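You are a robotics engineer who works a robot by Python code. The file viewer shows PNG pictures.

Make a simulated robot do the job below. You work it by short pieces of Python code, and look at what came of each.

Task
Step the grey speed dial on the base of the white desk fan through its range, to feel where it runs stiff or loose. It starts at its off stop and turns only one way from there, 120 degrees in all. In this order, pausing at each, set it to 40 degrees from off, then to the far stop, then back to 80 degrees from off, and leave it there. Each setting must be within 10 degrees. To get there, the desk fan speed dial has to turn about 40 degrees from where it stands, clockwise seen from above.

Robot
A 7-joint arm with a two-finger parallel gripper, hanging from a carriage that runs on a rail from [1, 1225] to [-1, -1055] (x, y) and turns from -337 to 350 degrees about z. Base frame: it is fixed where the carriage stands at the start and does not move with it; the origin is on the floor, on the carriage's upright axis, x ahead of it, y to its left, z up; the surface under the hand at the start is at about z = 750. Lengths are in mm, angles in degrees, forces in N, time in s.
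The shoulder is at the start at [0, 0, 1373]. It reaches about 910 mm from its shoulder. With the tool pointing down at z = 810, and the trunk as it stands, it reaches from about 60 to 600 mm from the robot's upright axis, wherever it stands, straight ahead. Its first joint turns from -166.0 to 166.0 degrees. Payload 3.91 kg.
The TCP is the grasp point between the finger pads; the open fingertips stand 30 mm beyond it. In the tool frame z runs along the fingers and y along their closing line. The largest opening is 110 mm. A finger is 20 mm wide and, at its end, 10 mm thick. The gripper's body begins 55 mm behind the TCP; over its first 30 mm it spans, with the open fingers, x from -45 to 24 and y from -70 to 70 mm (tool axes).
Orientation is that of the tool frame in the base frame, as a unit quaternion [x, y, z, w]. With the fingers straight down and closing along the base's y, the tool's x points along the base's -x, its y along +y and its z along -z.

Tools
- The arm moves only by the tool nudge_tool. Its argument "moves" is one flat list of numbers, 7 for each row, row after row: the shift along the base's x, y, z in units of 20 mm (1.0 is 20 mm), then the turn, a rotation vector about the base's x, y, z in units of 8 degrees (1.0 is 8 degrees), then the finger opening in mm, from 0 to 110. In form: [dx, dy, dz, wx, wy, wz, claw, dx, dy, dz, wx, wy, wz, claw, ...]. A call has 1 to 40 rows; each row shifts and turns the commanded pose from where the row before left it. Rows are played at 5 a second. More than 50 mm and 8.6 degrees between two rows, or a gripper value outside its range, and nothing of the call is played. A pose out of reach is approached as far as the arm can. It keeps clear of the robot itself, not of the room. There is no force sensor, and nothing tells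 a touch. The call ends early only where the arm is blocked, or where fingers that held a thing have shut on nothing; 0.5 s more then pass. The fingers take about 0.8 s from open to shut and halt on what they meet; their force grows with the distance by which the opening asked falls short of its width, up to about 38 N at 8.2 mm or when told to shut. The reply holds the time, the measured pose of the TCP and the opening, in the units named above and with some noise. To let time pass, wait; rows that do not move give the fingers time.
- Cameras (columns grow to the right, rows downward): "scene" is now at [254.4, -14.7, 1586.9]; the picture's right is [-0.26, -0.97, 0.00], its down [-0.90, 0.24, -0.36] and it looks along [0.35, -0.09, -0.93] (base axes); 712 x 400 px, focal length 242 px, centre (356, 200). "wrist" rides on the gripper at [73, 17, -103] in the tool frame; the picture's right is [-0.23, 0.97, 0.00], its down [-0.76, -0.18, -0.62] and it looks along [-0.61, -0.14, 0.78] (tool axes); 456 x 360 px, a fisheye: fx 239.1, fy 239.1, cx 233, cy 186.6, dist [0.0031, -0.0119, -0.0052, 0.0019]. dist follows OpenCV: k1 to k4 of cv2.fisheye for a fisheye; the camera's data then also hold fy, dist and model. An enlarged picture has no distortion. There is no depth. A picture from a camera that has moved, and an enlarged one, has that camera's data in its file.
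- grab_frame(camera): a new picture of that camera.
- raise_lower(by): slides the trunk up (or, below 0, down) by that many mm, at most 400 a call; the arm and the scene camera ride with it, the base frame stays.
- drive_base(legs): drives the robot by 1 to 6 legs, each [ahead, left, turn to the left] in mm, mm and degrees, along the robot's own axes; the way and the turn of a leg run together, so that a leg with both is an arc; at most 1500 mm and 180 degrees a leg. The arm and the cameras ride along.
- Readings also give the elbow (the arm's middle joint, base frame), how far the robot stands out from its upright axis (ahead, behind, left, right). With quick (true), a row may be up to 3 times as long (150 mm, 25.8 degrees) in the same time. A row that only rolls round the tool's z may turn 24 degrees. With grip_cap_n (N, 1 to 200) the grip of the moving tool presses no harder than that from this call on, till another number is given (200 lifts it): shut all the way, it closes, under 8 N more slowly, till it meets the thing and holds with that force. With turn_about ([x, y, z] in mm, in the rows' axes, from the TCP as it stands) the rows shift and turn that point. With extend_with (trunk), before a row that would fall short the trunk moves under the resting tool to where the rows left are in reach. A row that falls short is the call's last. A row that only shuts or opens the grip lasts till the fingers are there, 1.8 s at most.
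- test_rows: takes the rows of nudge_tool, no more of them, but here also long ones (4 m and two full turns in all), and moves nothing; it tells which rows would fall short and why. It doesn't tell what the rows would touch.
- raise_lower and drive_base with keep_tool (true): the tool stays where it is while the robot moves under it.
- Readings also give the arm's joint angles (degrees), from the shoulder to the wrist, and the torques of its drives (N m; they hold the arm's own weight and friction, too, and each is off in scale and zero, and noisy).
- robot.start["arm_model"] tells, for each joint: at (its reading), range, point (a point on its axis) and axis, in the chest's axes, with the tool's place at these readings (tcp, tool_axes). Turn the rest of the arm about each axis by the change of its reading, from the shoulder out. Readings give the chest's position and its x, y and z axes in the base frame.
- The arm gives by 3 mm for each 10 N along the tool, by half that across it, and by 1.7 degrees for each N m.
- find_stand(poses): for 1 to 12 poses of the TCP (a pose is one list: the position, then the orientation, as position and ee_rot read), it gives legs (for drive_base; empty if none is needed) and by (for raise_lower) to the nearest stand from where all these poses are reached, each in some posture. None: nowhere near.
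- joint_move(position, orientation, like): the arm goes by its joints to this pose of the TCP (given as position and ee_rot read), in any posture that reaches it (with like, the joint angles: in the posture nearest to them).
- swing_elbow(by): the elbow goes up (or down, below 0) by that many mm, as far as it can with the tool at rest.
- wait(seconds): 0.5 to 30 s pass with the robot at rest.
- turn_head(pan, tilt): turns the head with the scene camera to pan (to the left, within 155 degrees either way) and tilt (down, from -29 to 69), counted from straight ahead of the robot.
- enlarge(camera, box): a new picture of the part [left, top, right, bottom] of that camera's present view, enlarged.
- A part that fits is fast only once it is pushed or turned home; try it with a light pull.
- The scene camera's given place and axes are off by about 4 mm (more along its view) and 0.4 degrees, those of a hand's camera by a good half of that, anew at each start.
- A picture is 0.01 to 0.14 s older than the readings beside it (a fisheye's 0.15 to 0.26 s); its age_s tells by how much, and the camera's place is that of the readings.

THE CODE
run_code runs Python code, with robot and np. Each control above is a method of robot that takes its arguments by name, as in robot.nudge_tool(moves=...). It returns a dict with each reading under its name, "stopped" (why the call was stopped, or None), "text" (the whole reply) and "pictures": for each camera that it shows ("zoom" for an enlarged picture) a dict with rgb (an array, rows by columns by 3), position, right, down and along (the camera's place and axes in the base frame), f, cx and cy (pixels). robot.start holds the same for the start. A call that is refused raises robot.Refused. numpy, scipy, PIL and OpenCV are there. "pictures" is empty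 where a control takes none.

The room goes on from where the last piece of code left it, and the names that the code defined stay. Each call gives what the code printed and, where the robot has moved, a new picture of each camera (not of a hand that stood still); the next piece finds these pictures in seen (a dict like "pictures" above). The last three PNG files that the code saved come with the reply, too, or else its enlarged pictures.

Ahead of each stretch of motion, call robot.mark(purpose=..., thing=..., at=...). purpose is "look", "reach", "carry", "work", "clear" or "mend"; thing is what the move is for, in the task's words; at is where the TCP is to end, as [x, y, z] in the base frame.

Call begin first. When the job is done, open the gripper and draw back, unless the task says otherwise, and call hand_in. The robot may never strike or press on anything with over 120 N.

Request:
begin()

```text
The code runs in /workdir/runs/start0.
time: 0.0
position: [469.2, -133.5, 965.8]
ee_rot: [0.0, 1.0, -0.001, 0.0]
opening: 109.7
joint angles: [-5.2, 22.6, 27.0, 95.2, -11.1, -115.1, -24.8]
joint torques: [0.31, 15.67, -1.46, 7.68, -0.02, 0.01, 0.07]
elbow: [165.2, -2.4, 1055.2]
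trunk travel left (down, up): [-295.0, 285.0]
robot x, y, heading: [0.7, 2.1, 0.1]
stands out: [521.0, 94.0, 94.0, 203.0]
chest position: [0.0, 0.5, 1373.0]
chest axes: [[1.0, 0.0, 0.0], [0.0, 1.0, 0.0], [0.0, 0.0, 1.0]]
head pan, tilt: [-15.1, 68.8]
at 0 s; pictures: scene, wrist
```

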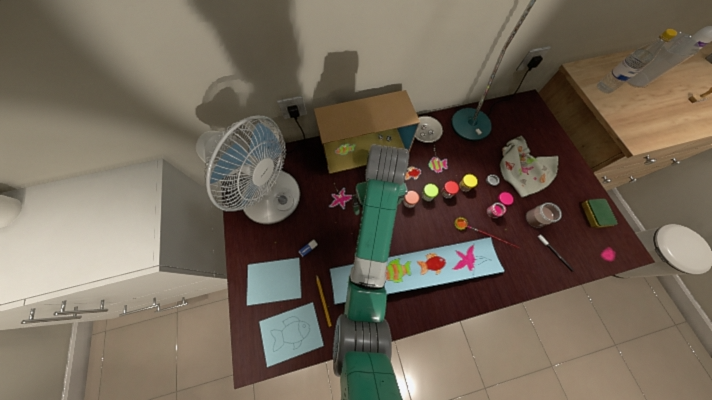

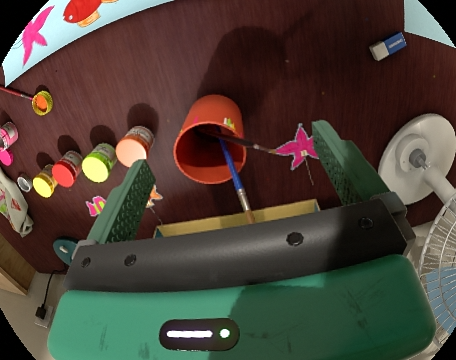

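```python
print(robot.start.keys())
print(robot.start['arm_model'])
for k,v in robot.start['pictures'].items():
    print(k,{a:b for a,b in v.items() if a!='rgb'})
z1=robot.enlarge(camera='scene',box=[190,100,330,240])
print(z1['text'])
z2=robot.enlarge(camera='scene',box=[250,170,310,230])
z3=robot.enlarge(camera='wrist',box=[366,105,456,215])
for z in (z1,z2,z3):
    print({a:(b if a!='rgb' else b.shape) for a,b in z['pictures']['zoom'].items()})
```

```text
dict_keys(['stopped', 'text', 'time', 'position', 'ee_rot', 'opening', 'joint angles', 'joint torques', 'elbow', 'trunk travel left (down, up)', 'robot x, y, heading', 'stands out', 'chest position', 'chest axes', 'head pan, tilt', 'pictures', 'arm_model'])
{'at': [-5.15, 22.59, 26.96, 95.21, -11.1, -115.14, -24.76], 'range': [[-164.0, 164.0], [-66.0, 124.0], [-147.0, 147.0], [2.0, 147.0], [-164.0, 164.0], [-115.0, 115.0], [-172.0, 172.0]], 'point': [[0.0, 0.0, 102.8], [0.0, 0.0, 0.0], [40.8, 3.7, -98.5], [168.3, -1.9, -315.5], [276.1, -43.7, -302.0], [468.7, -132.5, -202.5], [468.7, -132.5, -272.5]], 'axis': [[0.0, 0.0, -1.0], [0.0898, -0.996, 0.0], [0.3826, 0.0345, -0.9233], [-0.3369, -0.9253, -0.1742], [0.8221, -0.3792, 0.4248], [-0.4189, -0.908, 0.0001], [0.0, -0.0001, -1.0]], 'slides': [False, False, False, False, False, False, False], 'tcp': [468.6, -132.5, -407.5], 'tool_axes': [[-1.0, 0.0002, 0.0], [0.0002, 1.0, -0.0001], [0.0, -0.0001, -1.0]]}
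scene {'position': array([ 254.4,  -14.7, 1586.9]), 'right': array([-0.2608, -0.9654,  0.    ]), 'down': array([-0.8998,  0.2431, -0.3624]), 'along': array([ 0.3498, -0.0945, -0.932 ]), 'f': 241.8, 'cx': 356.0, 'cy': 200.0, 'age_s': 0.108}
wrist {'position': array([ 394.4, -115.2, 1068.3]), 'right': array([ 2.272e-01,  9.738e-01, -3.000e-04]), 'down': array([ 0.762 , -0.1775,  0.6228]), 'along': array([ 0.6064, -0.1417, -0.7824]), 'f': 239.1, 'cx': 233.0, 'cy': 186.6, 'fy': 239.1, 'dist': array([ 0.0031, -0.0119, -0.0052,  0.0019]), 'model': 'fisheye', 'age_s': 0.171}
2.86 times; it has an f, cx and cy of its own
{'position': array([ 254.4,  -14.7, 1586.9]), 'right': array([-0.2608, -0.9654,  0.    ]), 'down': array([-0.8998,  0.2431, -0.3624]), 'along': array([ 0.3498, -0.0945, -0.932 ]), 'f': 690.8, 'cx': 630.3, 'cy': 285.7, 'age_s': 0.108, 'rgb': (400, 712, 3)}
{'position': array([ 254.4,  -14.7, 1586.9]), 'right': array([-0.2608, -0.9654,  0.    ]), 'down': array([-0.8998,  0.2431, -0.3624]), 'along': array([ 0.3498, -0.0945, -0.932 ]), 'f': 1611.9, 'cx': 862.7, 'cy': 200.0, 'age_s': 0.108, 'rgb': (400, 712, 3)}
{'position': array([ 394.4, -115.2, 1068.3]), 'right': array([ 2.272e-01,  9.738e-01, -3.000e-04]), 'down': array([ 0.762 , -0.1775,  0.6228]), 'along': array([ 0.6064, -0.1417, -0.7824]), 'f': 532.9, 'cx': -333.5, 'cy': 325.3, 'age_s': 0.171, 'rgb': (456, 456, 3)}
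at 0 s; pictures: 002_zoom.png, 003_zoom.png, 004_zoom.png
```

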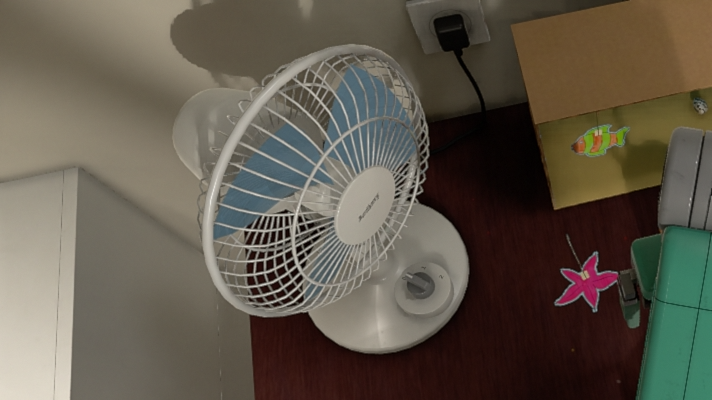

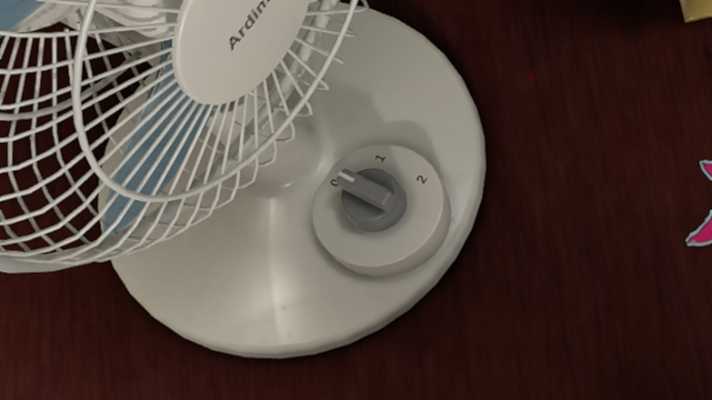

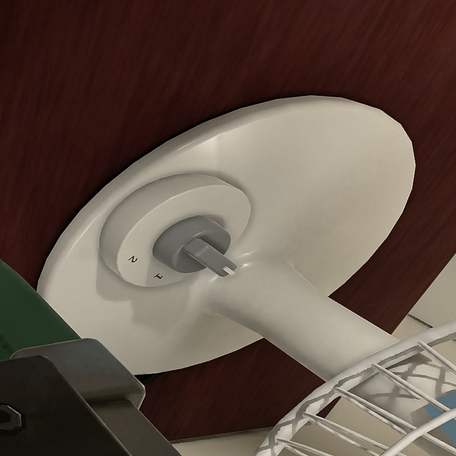

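```python
from PIL import Image
import cv2
zs=robot.enlarge(camera='scene',box=[267,186,297,216])['pictures']['zoom']
zw=robot.enlarge(camera='wrist',box=[398,138,438,178])['pictures']['zoom']
for z in (zs,zw): print({a:(b if a!='rgb' else b.shape) for a,b in z.items()})
Image.fromarray(zs['rgb']).resize((1424,800),Image.BICUBIC).save('a.png')
Image.fromarray(zw['rgb']).resize((912,912),Image.BICUBIC).save('b.png')
```

```text
{'position': array([ 254.4,  -14.7, 1586.9]), 'right': array([-0.2608, -0.9654,  0.    ]), 'down': array([-0.8998,  0.2431, -0.3624]), 'along': array([ 0.3498, -0.0945, -0.932 ]), 'f': 3223.9, 'cx': 1342.7, 'cy': 186.7, 'age_s': 0.108, 'rgb': (400, 712, 3)}
{'position': array([ 394.4, -115.2, 1068.3]), 'right': array([ 2.272e-01,  9.738e-01, -3.000e-04]), 'down': array([ 0.762 , -0.1775,  0.6228]), 'along': array([ 0.6064, -0.1417, -0.7824]), 'f': 1244.1, 'cx': -1029.9, 'cy': 431.0, 'age_s': 0.171, 'rgb': (456, 456, 3)}
at 0 s; pictures: a.png, b.png
```

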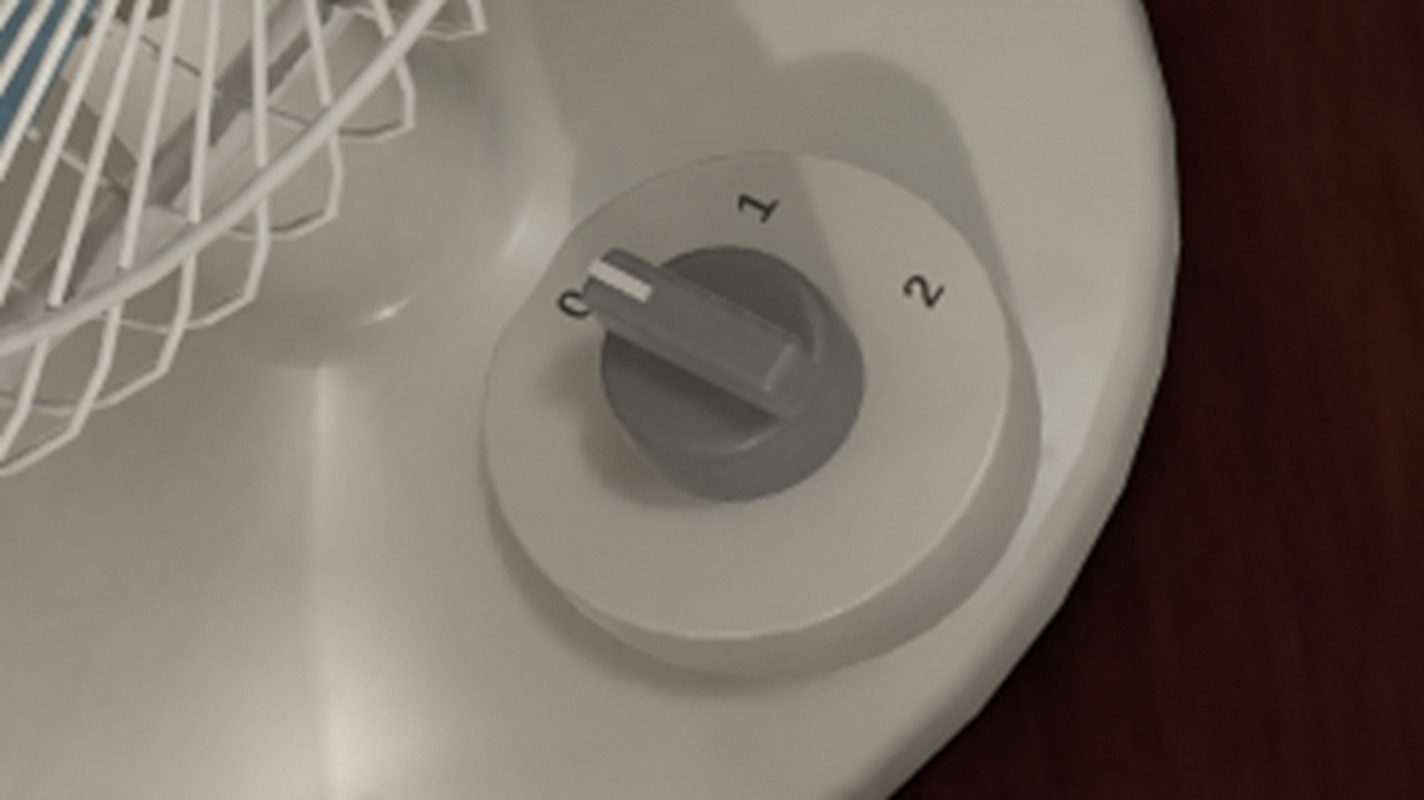

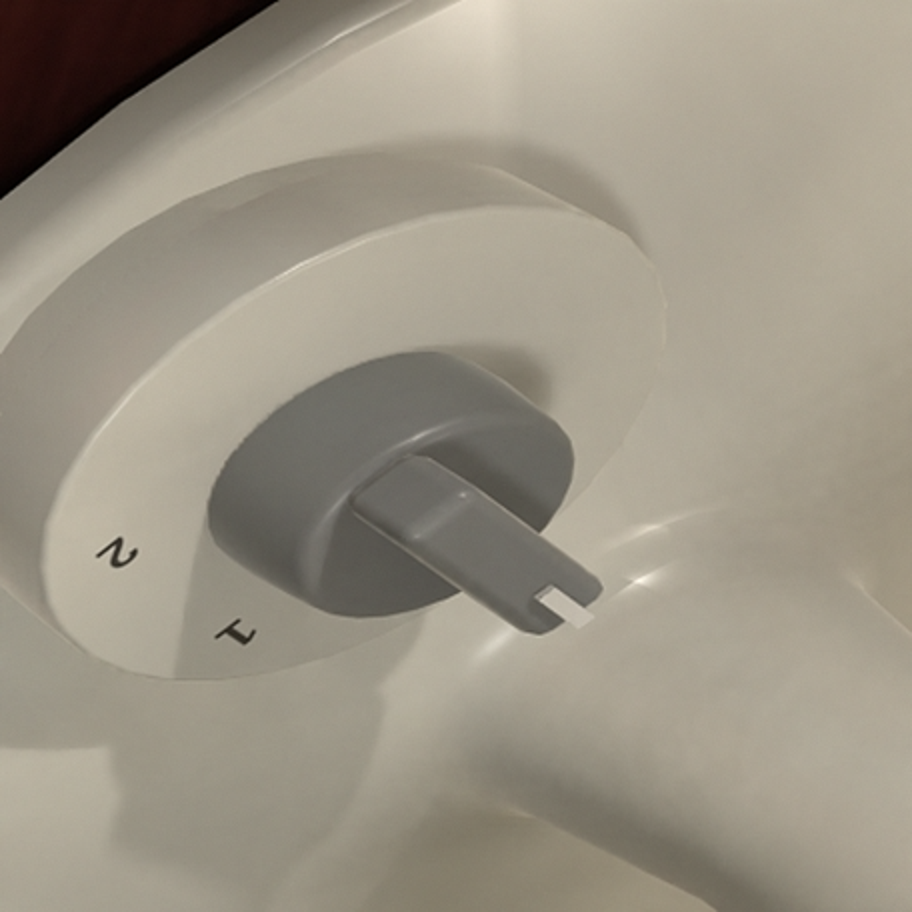

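```python
def ray(c,u,v):
    d=c['along']+c['right']*(u-c['cx'])/c['f']+c['down']*(v-c['cy'])/c['f']
    return c['position'],d/np.linalg.norm(d)
def tri(rs):
    A=np.zeros((3,3));b=np.zeros(3)
    for p,d in rs:
        M=np.eye(3)-np.outer(d,d);A+=M;b+=M@p
    x=np.linalg.solve(A,b)
    return x,[round(float(np.linalg.norm(np.cross(x-p,d))),2) for p,d in rs]
def atz(c,u,v,z):
    p,d=ray(c,u,v);return p+d*(z-p[2])/d[2]
def proj(c,P):
    q=np.asarray(P)-c['position']
    x,y,z=q@c['right'],q@c['down'],q@c['along']
    return np.stack([c['cx']+c['f']*x/z,c['cy']+c['f']*y/z],-1)
np.set_printoptions(precision=2,suppress=True)
pairs={'2':((924,291),(118,552)),'1':((758,207),(237,633)),'mr':((645,295),(545,593)),'mf':((593,266),(586,620)),'rearL':((767,388),(465,494)),'rearR':((793,347),(416,538))}
for k,(a,b) in pairs.items():
    print(k,tri([ray(zs,a[0]/2,a[1]/2),ray(zw,b[0]/2,b[1]/2)]))
zc=robot.enlarge(camera='scene',box=[195,110,305,230])['pictures']['zoom']
zwc=robot.enlarge(camera='wrist',box=[376,160,456,330])['pictures']['zoom']
Image.fromarray(zc['rgb']).resize((1780,1000),Image.BICUBIC).save('a.png')
Image.fromarray(zwc['rgb']).resize((912,912),Image.BICUBIC).save('b.png')
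for z in (zc,zwc): print({a:(b if a!='rgb' else b.shape) for a,b in z.items()})
```

```text
2 (array([630.74, 129.38, 781.29]), [0.59, 0.59])
1 (array([648.6 , 149.05, 781.44]), [0.51, 0.51])
mr (array([627.35, 159.86, 807.67]), [0.58, 0.58])
mf (array([632.64, 165.75, 808.28]), [0.33, 0.33])
rearL (array([611.3 , 147.01, 805.51]), [0.59, 0.59])
rearR (array([615.77, 142.57, 806.55]), [0.74, 0.74])
{'position': array([ 254.4,  -14.7, 1586.9]), 'right': array([-0.26, -0.97,  0.  ]), 'down': array([-0.9 ,  0.24, -0.36]), 'along': array([ 0.35, -0.09, -0.93]), 'f': 806.0, 'cx': 709.3, 'cy': 300.0, 'age_s': 0.108, 'rgb': (400, 712, 3)}
{'position': array([ 394.4, -115.2, 1068.3]), 'right': array([ 0.23,  0.97, -0.  ]), 'down': array([ 0.76, -0.18,  0.62]), 'along': array([ 0.61, -0.14, -0.78]), 'f': 197.4, 'cx': 32.4, 'cy': 32.4, 'age_s': 0.171, 'rgb': (456, 456, 3)}
at 0 s; pictures: a.png, b.png
```

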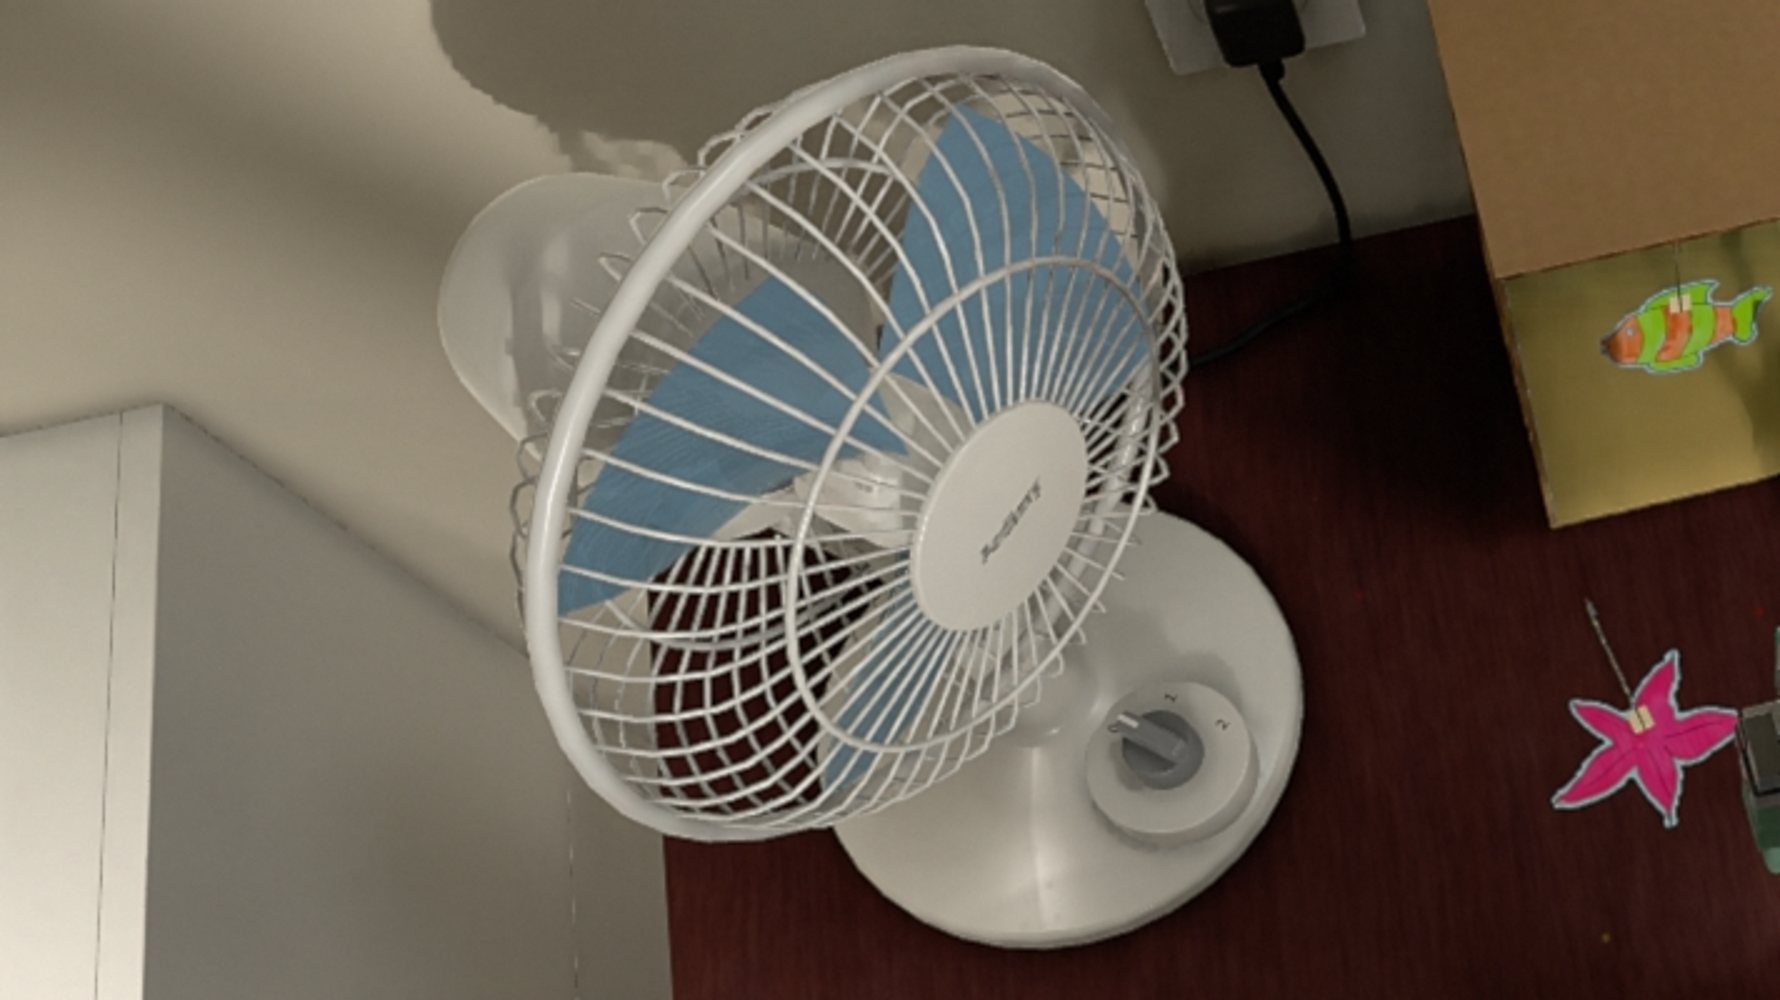

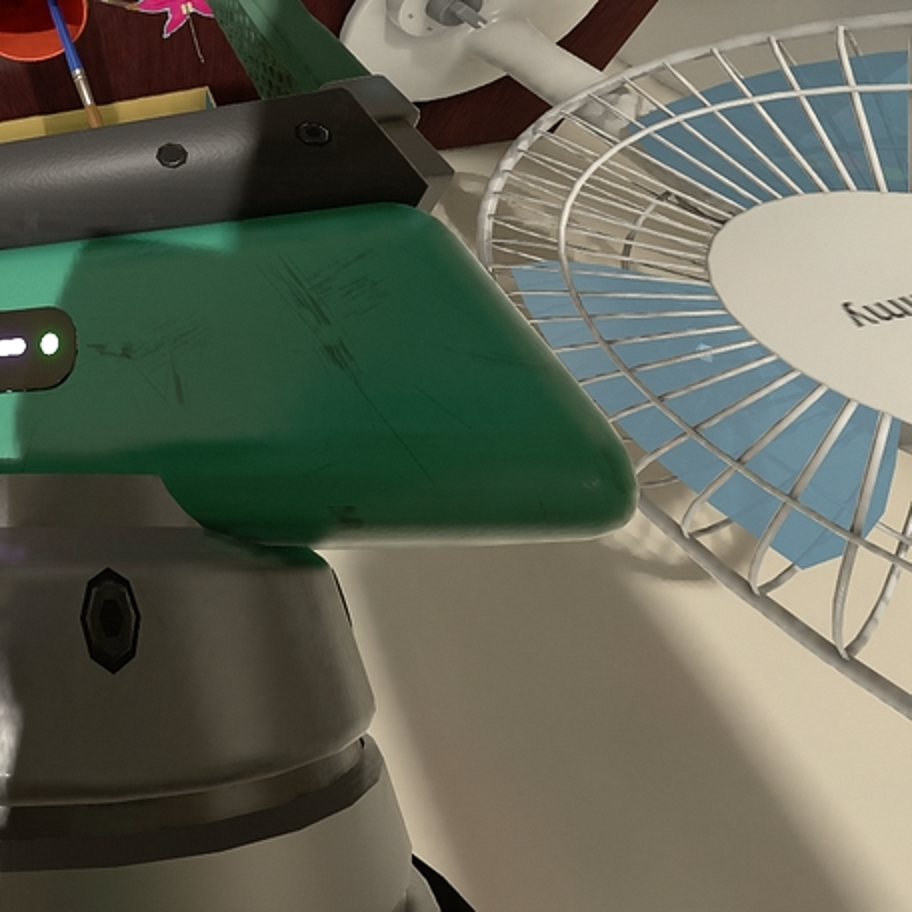

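```python
from scipy.optimize import least_squares
from scipy.spatial.transform import Rotation as R
print(tri([ray(zc,1038/2.5,488/2.5),ray(zwc,853/2,313/2)]))
def nrm(az,el):
    az,el=np.radians([az,el]);return np.array([np.cos(el)*np.cos(az),np.cos(el)*np.sin(az),np.sin(el)])
def circ(c,n,r,N=720):
    a=np.cross(n,[0.3,0.1,0.2]);a/=np.linalg.norm(a);b=np.cross(n,a)
    t=np.linspace(0,2*np.pi,N)
    return c+r*(np.outer(np.cos(t),a)+np.outer(np.sin(t),b))
def segd(P,pts):
    A=P[:-1];B=P[1:];out=[]
    for p in pts:
        t=np.clip(((p-A)*(B-A)).sum(1)/(((B-A)**2).sum(1)+1e-12),0,1)
        out.append(np.min(np.linalg.norm(A+t[:,None]*(B-A)-p,axis=1)))
    return np.array(out)
def fitc(obs,x0):
    def f(x):
        C=circ(x[:3],nrm(x[3],x[4]),x[5])
        return np.concatenate([segd(proj(c,C),np.array(p)/s)/c['f']*np.linalg.norm(c['position']-x[:3])*w for c,p,s,w in obs])
    r=least_squares(f,x0);return r.x,np.sqrt(np.mean(r.fun**2))
hub_s=[(1040,401),(1080,430),(1088,480),(1070,550),(1020,610),(965,631),(925,610),(912,560),(930,490),(980,425)]
hub_w=[(710,260),(735,215),(800,195),(880,192),(730,315),(800,372),(880,412)]
print('hub',fitc([(zc,hub_s,2.5,1),(zwc,hub_w,2,.3)],[600,140,1040,226,0,35]))
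mid_s=[(1055,260),(1130,295),(1157,390),(1140,500),(1090,610),(1000,710),(895,749),(815,712),(792,610),(815,490),(880,370),(960,296)]
mid_w=[(565,240),(590,170),(680,115),(800,94),(900,90),(585,325),(660,410),(750,476),(850,540)]
print('mid',fitc([(zc,mid_s,2.5,1),(zwc,mid_w,2,.3)],[610,150,1040,226,0,75]))
rim_s=[(970,58),(850,90),(740,165),(650,270),(580,400),(547,520),(545,650),(590,770),(680,825),(1060,90)]
rim_w=[(485,235),(510,160),(600,90),(750,42),(880,20),(660,510),(760,600),(880,690)]
print('rim',fitc([(zc,rim_s,2.5,1),(zwc,rim_w,2,.3)],[640,180,1040,226,0,125]))
pl_s=[(760,152),(900,190),(990,280),(1008,380),(970,510),(860,605),(720,637),(600,605),(510,515),(486,410),(560,245),(660,175)]
pl_w=[(45,560),(90,440),(200,330),(320,257),(480,207),(600,220),(665,300),(630,430),(180,680),(90,652),(300,660)]
print('plate',fitc([(zs,pl_s,2,1),(zw,pl_w,2,.5)],[622,154,781,226,89,33]))
base_s=[(1160,512),(1260,590),(1303,700),(1270,820),(1170,915),(1040,948),(920,920),(840,840)]
print(np.array([atz(zc,u/2.5,v/2.5,755) for u,v in base_s]))
```

```text
(array([ 620.06,  132.56, 1010.96]), [0.11, 0.11])
hub (array([ 611.37,  143.57, 1012.43,  227.25,    3.28,   39.77]), np.float64(0.3793384754755363))
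mid (array([ 614.18,  146.84, 1013.06,  227.69,    0.41,   84.54]), np.float64(0.5920449863778109))
rim (array([ 642.26,  177.98, 1010.62,  228.02,   -0.9 ,  132.41]), np.float64(0.578176297249275))
plate (array([622.5 , 154.72, 780.42, 203.64,  89.49,  34.71]), np.float64(0.3764533936826436))
[[755.35 144.91 755.  ]
 [703.57 106.97 755.  ]
 [644.65  97.75 755.  ]
 [592.3  121.86 755.  ]
 [560.8  170.79 755.  ]
 [560.72 226.62 755.  ]
 [586.55 274.66 755.  ]
 [632.02 304.21 755.  ]]
at 0 s; pictures: none, as the robot has not moved
```

```python
zb=robot.enlarge(camera='scene',box=[295,85,445,235])['pictures']['zoom']
zwb=robot.enlarge(camera='wrist',box=[140,80,340,260])['pictures']['zoom']
zl=robot.enlarge(camera='scene',box=[130,140,400,330])['pictures']['zoom']
Image.fromarray(zb['rgb']).resize((1780,1000),Image.BICUBIC).save('a.png')
Image.fromarray(zwb['rgb']).resize((912,912),Image.BICUBIC).save('b.png')
Image.fromarray(zl['rgb']).resize((1424,800),Image.BICUBIC).save('c.png')
```

```text
at 0 s; pictures: a.png, b.png, c.png
```

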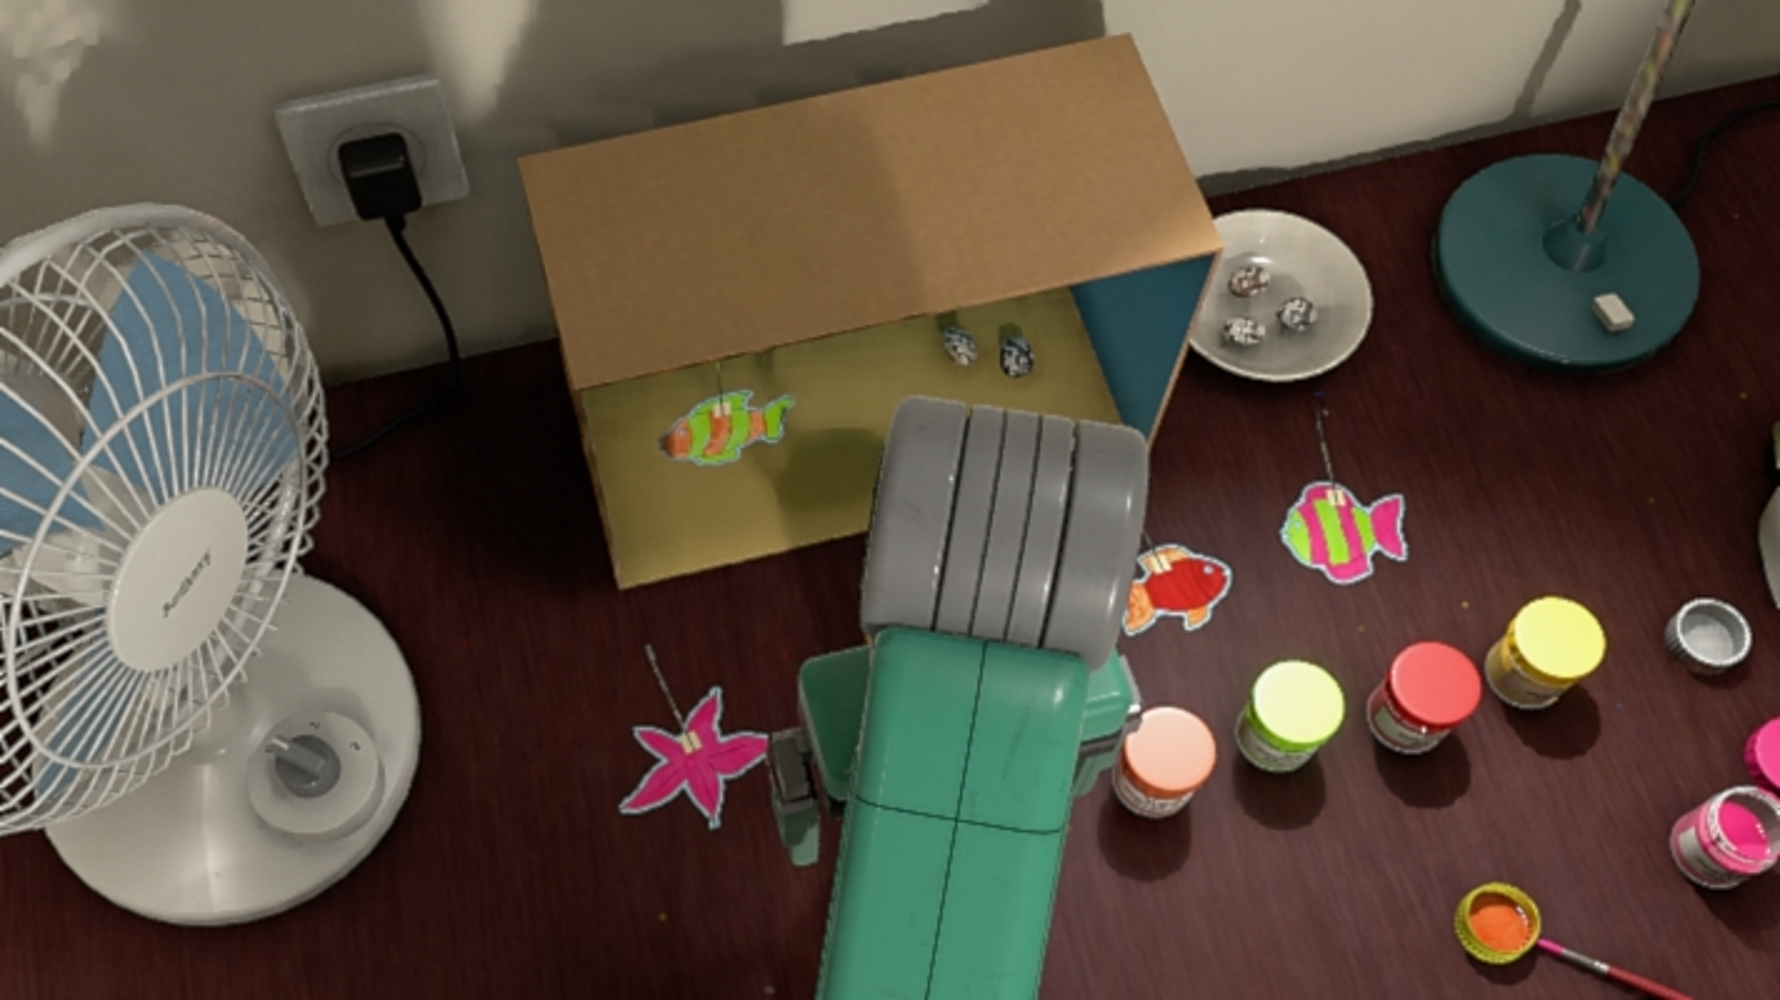

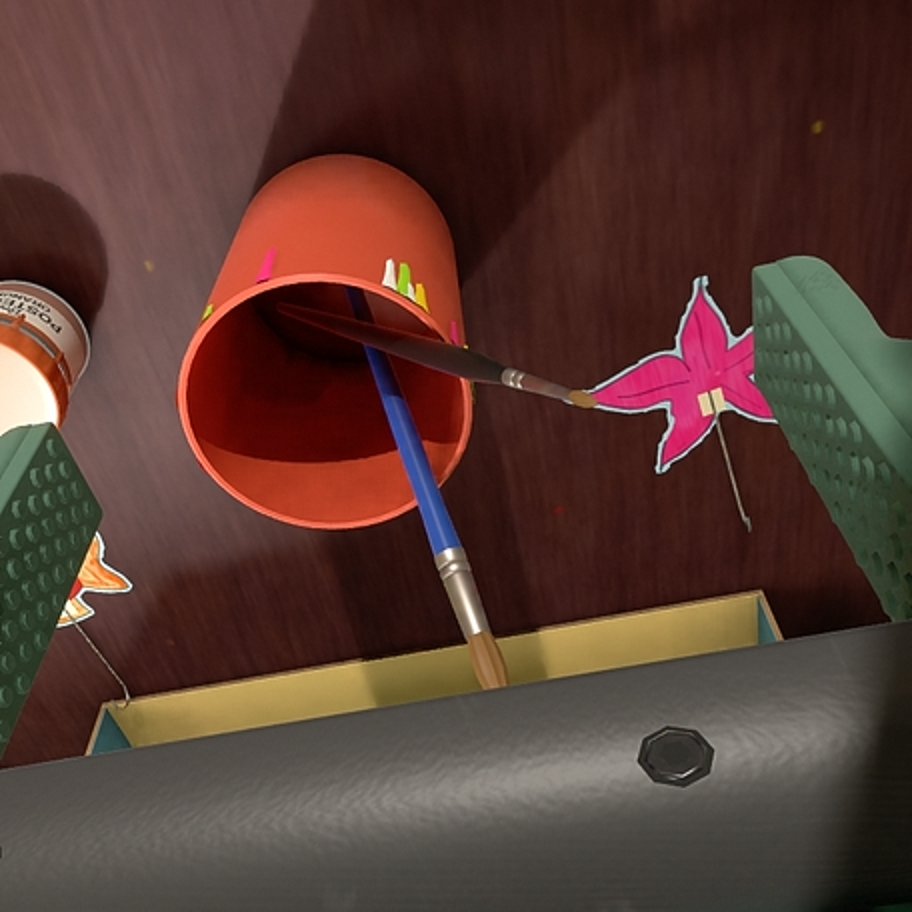

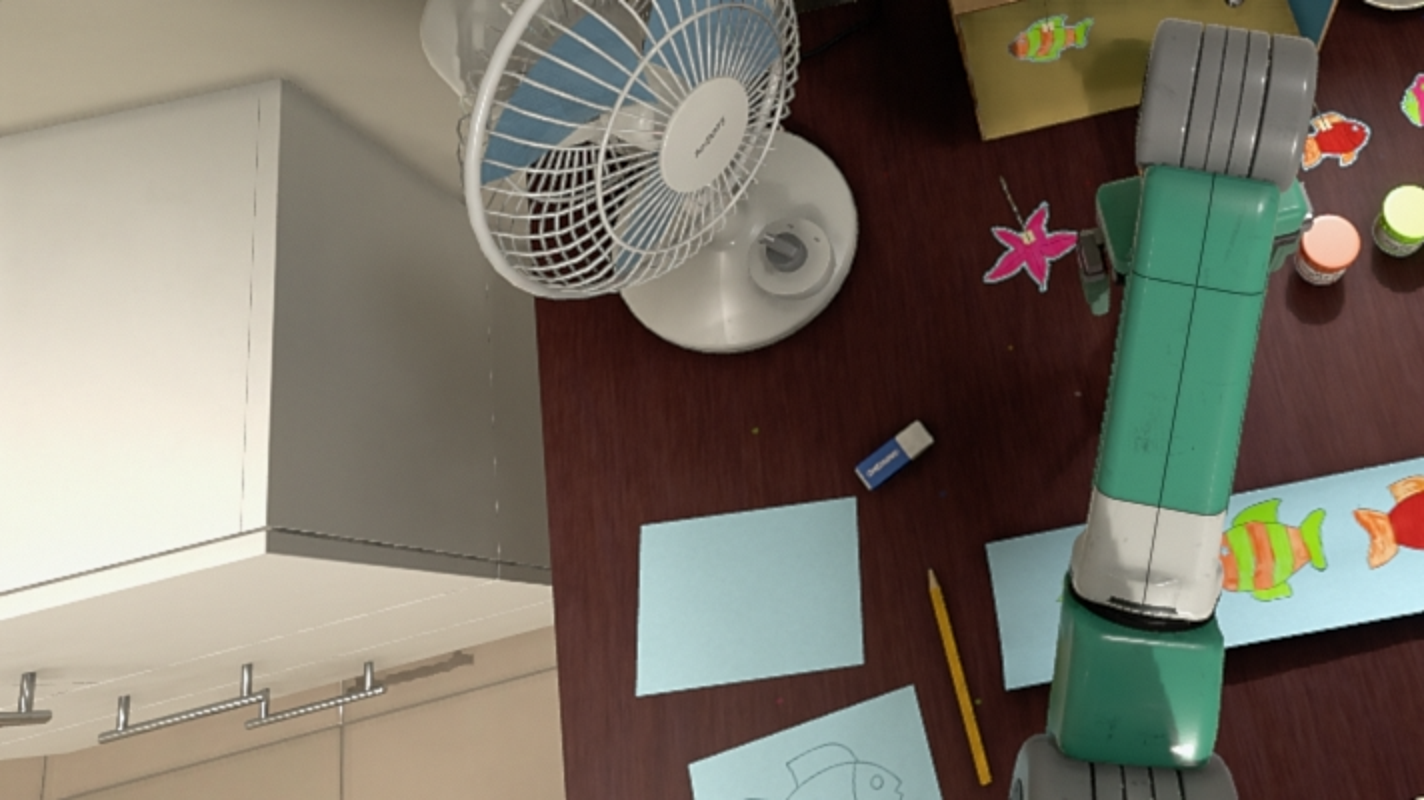

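```python
print('box corner',tri([ray(zb,620/2.5,588/2.5),ray(zwb,762/2,591/2)]))
print('star',tri([ray(zb,690/2.5,741/2.5),ray(zwb,711/2,402/2)]))
for z in (850,900,930,950): print('boxtop',atz(zb,574/2.5,390/2.5,z))
for z in (750,): print('cup base front',atz(zwb,345/2,155/2,z))
for z in (830,850,870): print('cup rim',atz(zwb,325/2,273/2,z),atz(zwb,325/2,529/2,z),atz(zwb,178/2,400/2,z),atz(zwb,473/2,400/2,z))
for z in (880,900,920): print('brush tips',atz(zwb,595/2,402/2,z),atz(zwb,495/2,690/2,z))
print('eraser',atz(zl,895/2,455/2,760),'edge',atz(zl,537/2,300/2,750),atz(zl,563/2,790/2,750))
for z in (800,850,900,950): print('cab',atz(zl,281/2,80/2,z),atz(zl,269/2,527/2,z))
print('desk back',atz(zb,500/2.5,352/2.5,750))
W0=robot.start['pictures']['wrist']
def fray(c,u,v):
    K=np.array([[c['f'],0,c['cx']],[0,c['fy'],c['cy']],[0,0,1]])
    x=(u-c['cx'])/c['f'];y=(v-c['cy'])/c['fy'];td=np.hypot(x,y);t=td;k=c['dist']
    for i in range(20): t=td/(1+k[0]*t**2+k[1]*t**4+k[2]*t**6+k[3]*t**8)
    d=c['along']*np.cos(t)+np.sin(t)*(c['right']*x+c['down']*y)/max(td,1e-9)
    return c['position'],d
P0=np.array(robot.start['position']);R0=R.from_quat(robot.start['ee_rot'])
def tool_at_x(r,x):
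    p=R0.inv().apply(r[0]-P0);d=R0.inv().apply(r[1]);return p+d*(x-p[0])/d[0]
for uv in [(430,215),(635,500),(340,90),(450,170),(370,720),(410,850),(330,560)]:
    print(uv,tool_at_x(ray(zwc,uv[0]/2,uv[1]/2),24),tool_at_x(ray(zwc,uv[0]/2,uv[1]/2),15))
for uv in [(800,665),(768,735),(1135,660)]:
    print([R0.inv().apply(atz(zb,uv[0]/2.5,uv[1]/2.5,z)-P0) for z in (1030,1090)])
print('wrist',[atz(zb,u/2.5,v/2.5,1180) for u,v in [(900,400),(1145,430),(865,630),(1100,670)]])
print('forearm',[atz(zl,u/2,v/2,1120) for u,v in [(1095,490),(1230,510)]],'elbow',[atz(zl,u/2,v/2,1060) for u,v in [(1012,790),(1236,800)]])
# dial
bt_s=[(602,350),(630,425),(700,455),(780,432),(825,360),(800,280),(730,247),(680,255)]
bt_w=[(305,580),(330,510),(420,437),(500,415),(560,430),(574,470),(550,520),(370,617),(440,600)]
print('boss top',fitc([(zs,bt_s,2,1),(zw,bt_w,2,.5)],[622,154,793,226,89,15]))
bb_s=[(863,380),(840,450),(790,488),(730,500),(680,485),(850,330)]
bb_w=[(208,510),(240,435),(320,378),(420,351)]
print('boss bottom',fitc([(zs,bb_s,2,1),(zw,bb_w,2,.5)],[622,154,782,226,89,16]))
```

```text
box corner (array([702.51, -29.9 , 752.08]), [0.74, 0.74])
star (array([601.11, -46.9 , 747.97]), [1.48, 1.48])
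boxtop [772.86 -30.28 850.  ]
boxtop [737.68 -29.22 900.  ]
boxtop [716.57 -28.59 930.  ]
boxtop [702.5  -28.17 950.  ]
cup base front [ 480.7  -160.08  750.  ]
cup rim [ 486.65 -162.13  830.  ] [ 568.42 -186.6   830.  ] [ 513.69 -214.26  830.  ] [ 532.94 -131.65  830.  ]
cup rim [ 478.91 -158.19  850.  ] [ 553.81 -180.61  850.  ] [ 503.68 -205.95  850.  ] [ 521.32 -130.27  850.  ]
cup rim [ 471.17 -154.26  870.  ] [ 539.21 -174.62  870.  ] [ 493.66 -197.63  870.  ] [ 509.69 -128.89  870.  ]
brush tips [ 510.69 -101.27  880.  ] [ 600.02 -140.55  880.  ]
brush tips [ 498.34 -102.75  900.  ] [ 578.18 -137.86  900.  ]
brush tips [ 485.99 -104.23  920.  ] [ 556.34 -135.17  920.  ]
eraser [437.39 103.64 760.  ] edge [652.1  378.82 750.  ] [262.7  386.52 750.  ]
cab [897.03 560.56 800.  ] [498.13 561.93 800.  ]
cab [856.2  524.01 850.  ] [482.64 525.29 850.  ]
cab [815.36 487.45 900.  ] [467.15 488.65 900.  ]
cab [774.53 450.9  950.  ] [451.67 452.01 950.  ]
desk back [882.32   5.93 750.  ]
(430, 215) [ 24.    49.9  -77.54] [ 15.    55.53 -73.12]
(635, 500) [ 24.    48.71 -99.84] [ 15.    54.13 -99.36]
(340, 90) [ 24.    51.02 -56.21] [ 15.    56.86 -48.  ]
(450, 170) [ 24.    55.65 -72.23] [ 15.    62.31 -66.86]
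(370, 720) [  24.     25.94 -108.78] [  15.     27.33 -109.89]
(410, 850) [  24.     25.88 -112.53] [  15.     27.26 -114.31]
(330, 560) [  24.     26.68 -102.51] [  15.     28.2  -102.51]
[array([-33.94,  50.19, -64.3 ]), array([  -7.15,   57.45, -124.32])]
[array([ -9.3 ,  69.25, -64.34]), array([  14.84,   74.46, -124.35])]
[array([ -2.72, -73.4 , -64.05]), array([  20.71,  -52.83, -124.09])]
wrist [array([ 511.99, -116.07, 1180.  ]), array([ 483.17, -182.84, 1180.  ]), array([ 441.81,  -85.13, 1180.  ]), array([ 412.98, -144.65, 1180.  ])]
forearm [array([ 318.71,  -31.98, 1120.  ]), array([ 294.43,  -88.07, 1120.  ])] elbow [array([ 205.67,   38.18, 1060.  ]), array([ 174.86,  -60.2 , 1060.  ])]
boss top (array([622.68, 155.02, 795.41, 168.67,  88.25,  14.55]), np.float64(0.3509137829863791))
boss bottom (array([622.74, 155.51, 789.39, 439.42, 123.92,  18.66]), np.float64(0.1562357538308158))
at 0 s; pictures: none, as the robot has not moved
```

```python
def tool_at(r,ax,val):
    p=R0.inv().apply(r[0]-P0);d=R0.inv().apply(r[1]);return p+d*(val-p[ax])/d[ax]
for uv in [(752,267),(757,372),(770,264),(905,620),(912,480)]: print(uv,tool_at(ray(zwb,uv[0]/2,uv[1]/2),1,54.9))
for uv in [(52,424),(102,515),(0,755)]: print(uv,tool_at(ray(zwb,uv[0]/2,uv[1]/2),1,-54.9))
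D=np.array([622.6,154.9,780.5])
print([np.linalg.norm(atz(zs,u/2,v/2,781.5)[:2]-D[:2]).round(1) for u,v in bb_s],[np.linalg.norm(atz(zw,u/2,v/2,781.5)[:2]-D[:2]).round(1) for u,v in bb_w])
F=nrm(227.7,0);S=np.cross([0,0,1],F);Z=np.array([0,0,1.])
prof=[(18,0),(17,40),(13,85),(9,100),(3,112),(-6,122),(-17,129),(-25,134),(-30,137),(-36,134),(-50,128),(-70,110),(-80,80)]
t=np.linspace(0,2*np.pi,180)
cage=np.concatenate([np.array([D[0],D[1],1012])+f*F+r*(np.outer(np.cos(t),S)+np.outer(np.sin(t),Z)) for f,r in prof])
im=cv2.resize(zc['rgb'],(1780,1000),interpolation=cv2.INTER_CUBIC)
for p in proj(zc,cage)*2.5: cv2.circle(im,(int(p[0]),int(p[1])),2,(255,0,0),-1)
Image.fromarray(im).save('a.png')
def orient(az,th):
    a=nrm(az,90-th); z=-a
    x=-Z-z*(-Z@z);x/=np.linalg.norm(x)
    return R.from_matrix(np.stack([x,np.cross(z,x),z],1))
def grasp(az,th,D,past=5,clr=3.0):
    r=orient(az,th);corner=D+Z*clr-nrm(az,0)*past
    return corner-r.apply([9,0,30]),r
def boxd(q,lo,hi): return np.linalg.norm(np.maximum(0,np.maximum(np.array(lo)-q,q-np.array(hi))),axis=1).min()
def cyld(q,r,z0,z1): return np.hypot(np.maximum(0,np.hypot(q[:,0],q[:,1])-r),np.maximum(0,np.maximum(z0-q[:,2],q[:,2]-z1))).min()
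for th in (50,55,58,62,65):
    for az in (272,228,188,165,152):
        p,r=grasp(az,th,D);q=r.inv().apply(cage-p)
        print(th,az,'full %.0f slim %.0f bulge %.0f cyl %.0f'%(boxd(q,[-45,-56,-100],[24,56,-55]),boxd(q,[-24,-56,-100],[24,56,-55]),boxd(q,[-45,-25,-100],[24,25,-55]),cyld(q,42,-240,-100)),'cam',p+r.apply([73,17,-103]),'wrist',p+r.apply([0,0,-205]))
```

```text
(752, 267) [ 6.7  54.9  37.27]
(757, 372) [-10.71  54.9   35.22]
(770, 264) [11.21 54.9  27.74]
(905, 620) [ -9.66  54.9  -24.44]
(912, 480) [  8.67  54.9  -22.43]
(52, 424) [ 11.96 -54.9   24.04]
(102, 515) [ -6.17 -54.9   23.95]
(0, 755) [ -6.42 -54.9  -25.88]
[np.float64(15.6), np.float64(16.3), np.float64(16.3), np.float64(16.2), np.float64(15.8), np.float64(15.4)] [np.float64(16.7), np.float64(17.3), np.float64(16.3), np.float64(15.4)]
50 272 full 11 slim 32 bulge 16 cyl 32 cam [610.43  16.37 819.96] wrist [628.51 -14.23 941.45]
50 228 full 30 slim 51 bulge 30 cyl 53 cam [517.61  63.7  819.96] wrist [509.36  29.13 941.45]
50 188 full 14 slim 35 bulge 18 cyl 36 cam [483.55 152.53 819.96] wrist [455.01 131.35 941.45]
50 165 full 0 slim 18 bulge 7 cyl 18 cam [493.68 207.04 819.96] wrist [459.13 198.7  941.45]
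50 152 full 0 slim 9 bulge 0 cyl 7 cam [508.71 234.71 819.96] wrist [473.17 234.35 941.45]
55 272 full 19 slim 40 bulge 23 cyl 43 cam [610.52  13.74 807.36] wrist [628.96 -27.33 925.66]
55 228 full 39 slim 59 bulge 39 cyl 64 cam [515.85  61.75 807.36] wrist [500.59  19.4  925.66]
55 188 full 22 slim 43 bulge 25 cyl 47 cam [480.95 152.16 807.36] wrist [442.04 129.52 925.66]
55 165 full 6 slim 27 bulge 16 cyl 28 cam [491.14 207.73 807.36] wrist [446.47 202.09 925.66]
55 152 full 0 slim 20 bulge 8 cyl 18 cam [506.39 235.94 807.36] wrist [461.6  240.5  925.66]
58 272 full 23 slim 44 bulge 28 cyl 49 cam [610.56  12.69 799.7 ] wrist [629.21 -34.51 915.66]
58 228 full 44 slim 64 bulge 44 cyl 71 cam [515.15  60.97 799.7 ] wrist [495.79  14.06 915.66]
58 188 full 27 slim 47 bulge 30 cyl 53 cam [479.91 152.01 799.7 ] wrist [434.92 128.52 915.66]
58 165 full 12 slim 33 bulge 20 cyl 34 cam [490.12 208.   799.7 ] wrist [439.54 203.95 915.66]
58 152 full 5 slim 26 bulge 13 cyl 24 cam [505.46 236.44 799.7 ] wrist [455.26 243.88 915.66]
62 272 full 30 slim 50 bulge 34 cyl 58 cam [610.58  11.92 789.43] wrist [629.52 -43.25 901.77]
62 228 full 51 slim 70 bulge 51 cyl 80 cam [514.63  60.39 789.43] wrist [489.93   7.56 901.77]
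62 188 full 33 slim 54 bulge 36 cyl 62 cam [479.14 151.91 789.43] wrist [426.26 127.31 901.77]
62 165 full 18 slim 39 bulge 26 cyl 43 cam [489.38 208.2  789.43] wrist [431.09 206.22 901.77]
62 152 full 13 slim 34 bulge 19 cyl 33 cam [504.78 236.8  789.43] wrist [447.54 247.98 901.77]
65 272 full 35 slim 55 bulge 39 cyl 65 cam [610.59  11.81 781.7 ] wrist [629.73 -49.15 890.97]
65 228 full 56 slim 75 bulge 56 cyl 87 cam [514.56  60.31 781.7 ] wrist [485.98   3.17 890.97]
65 188 full 38 slim 58 bulge 41 cyl 69 cam [479.04 151.89 781.7 ] wrist [420.41 126.48 890.97]
65 165 full 23 slim 44 bulge 30 cyl 50 cam [489.27 208.22 781.7 ] wrist [425.38 207.75 890.97]
65 152 full 18 slim 39 bulge 23 cyl 40 cam [504.68 236.85 781.7 ] wrist [442.32 250.76 890.97]
at 0 s; pictures: a.png
```

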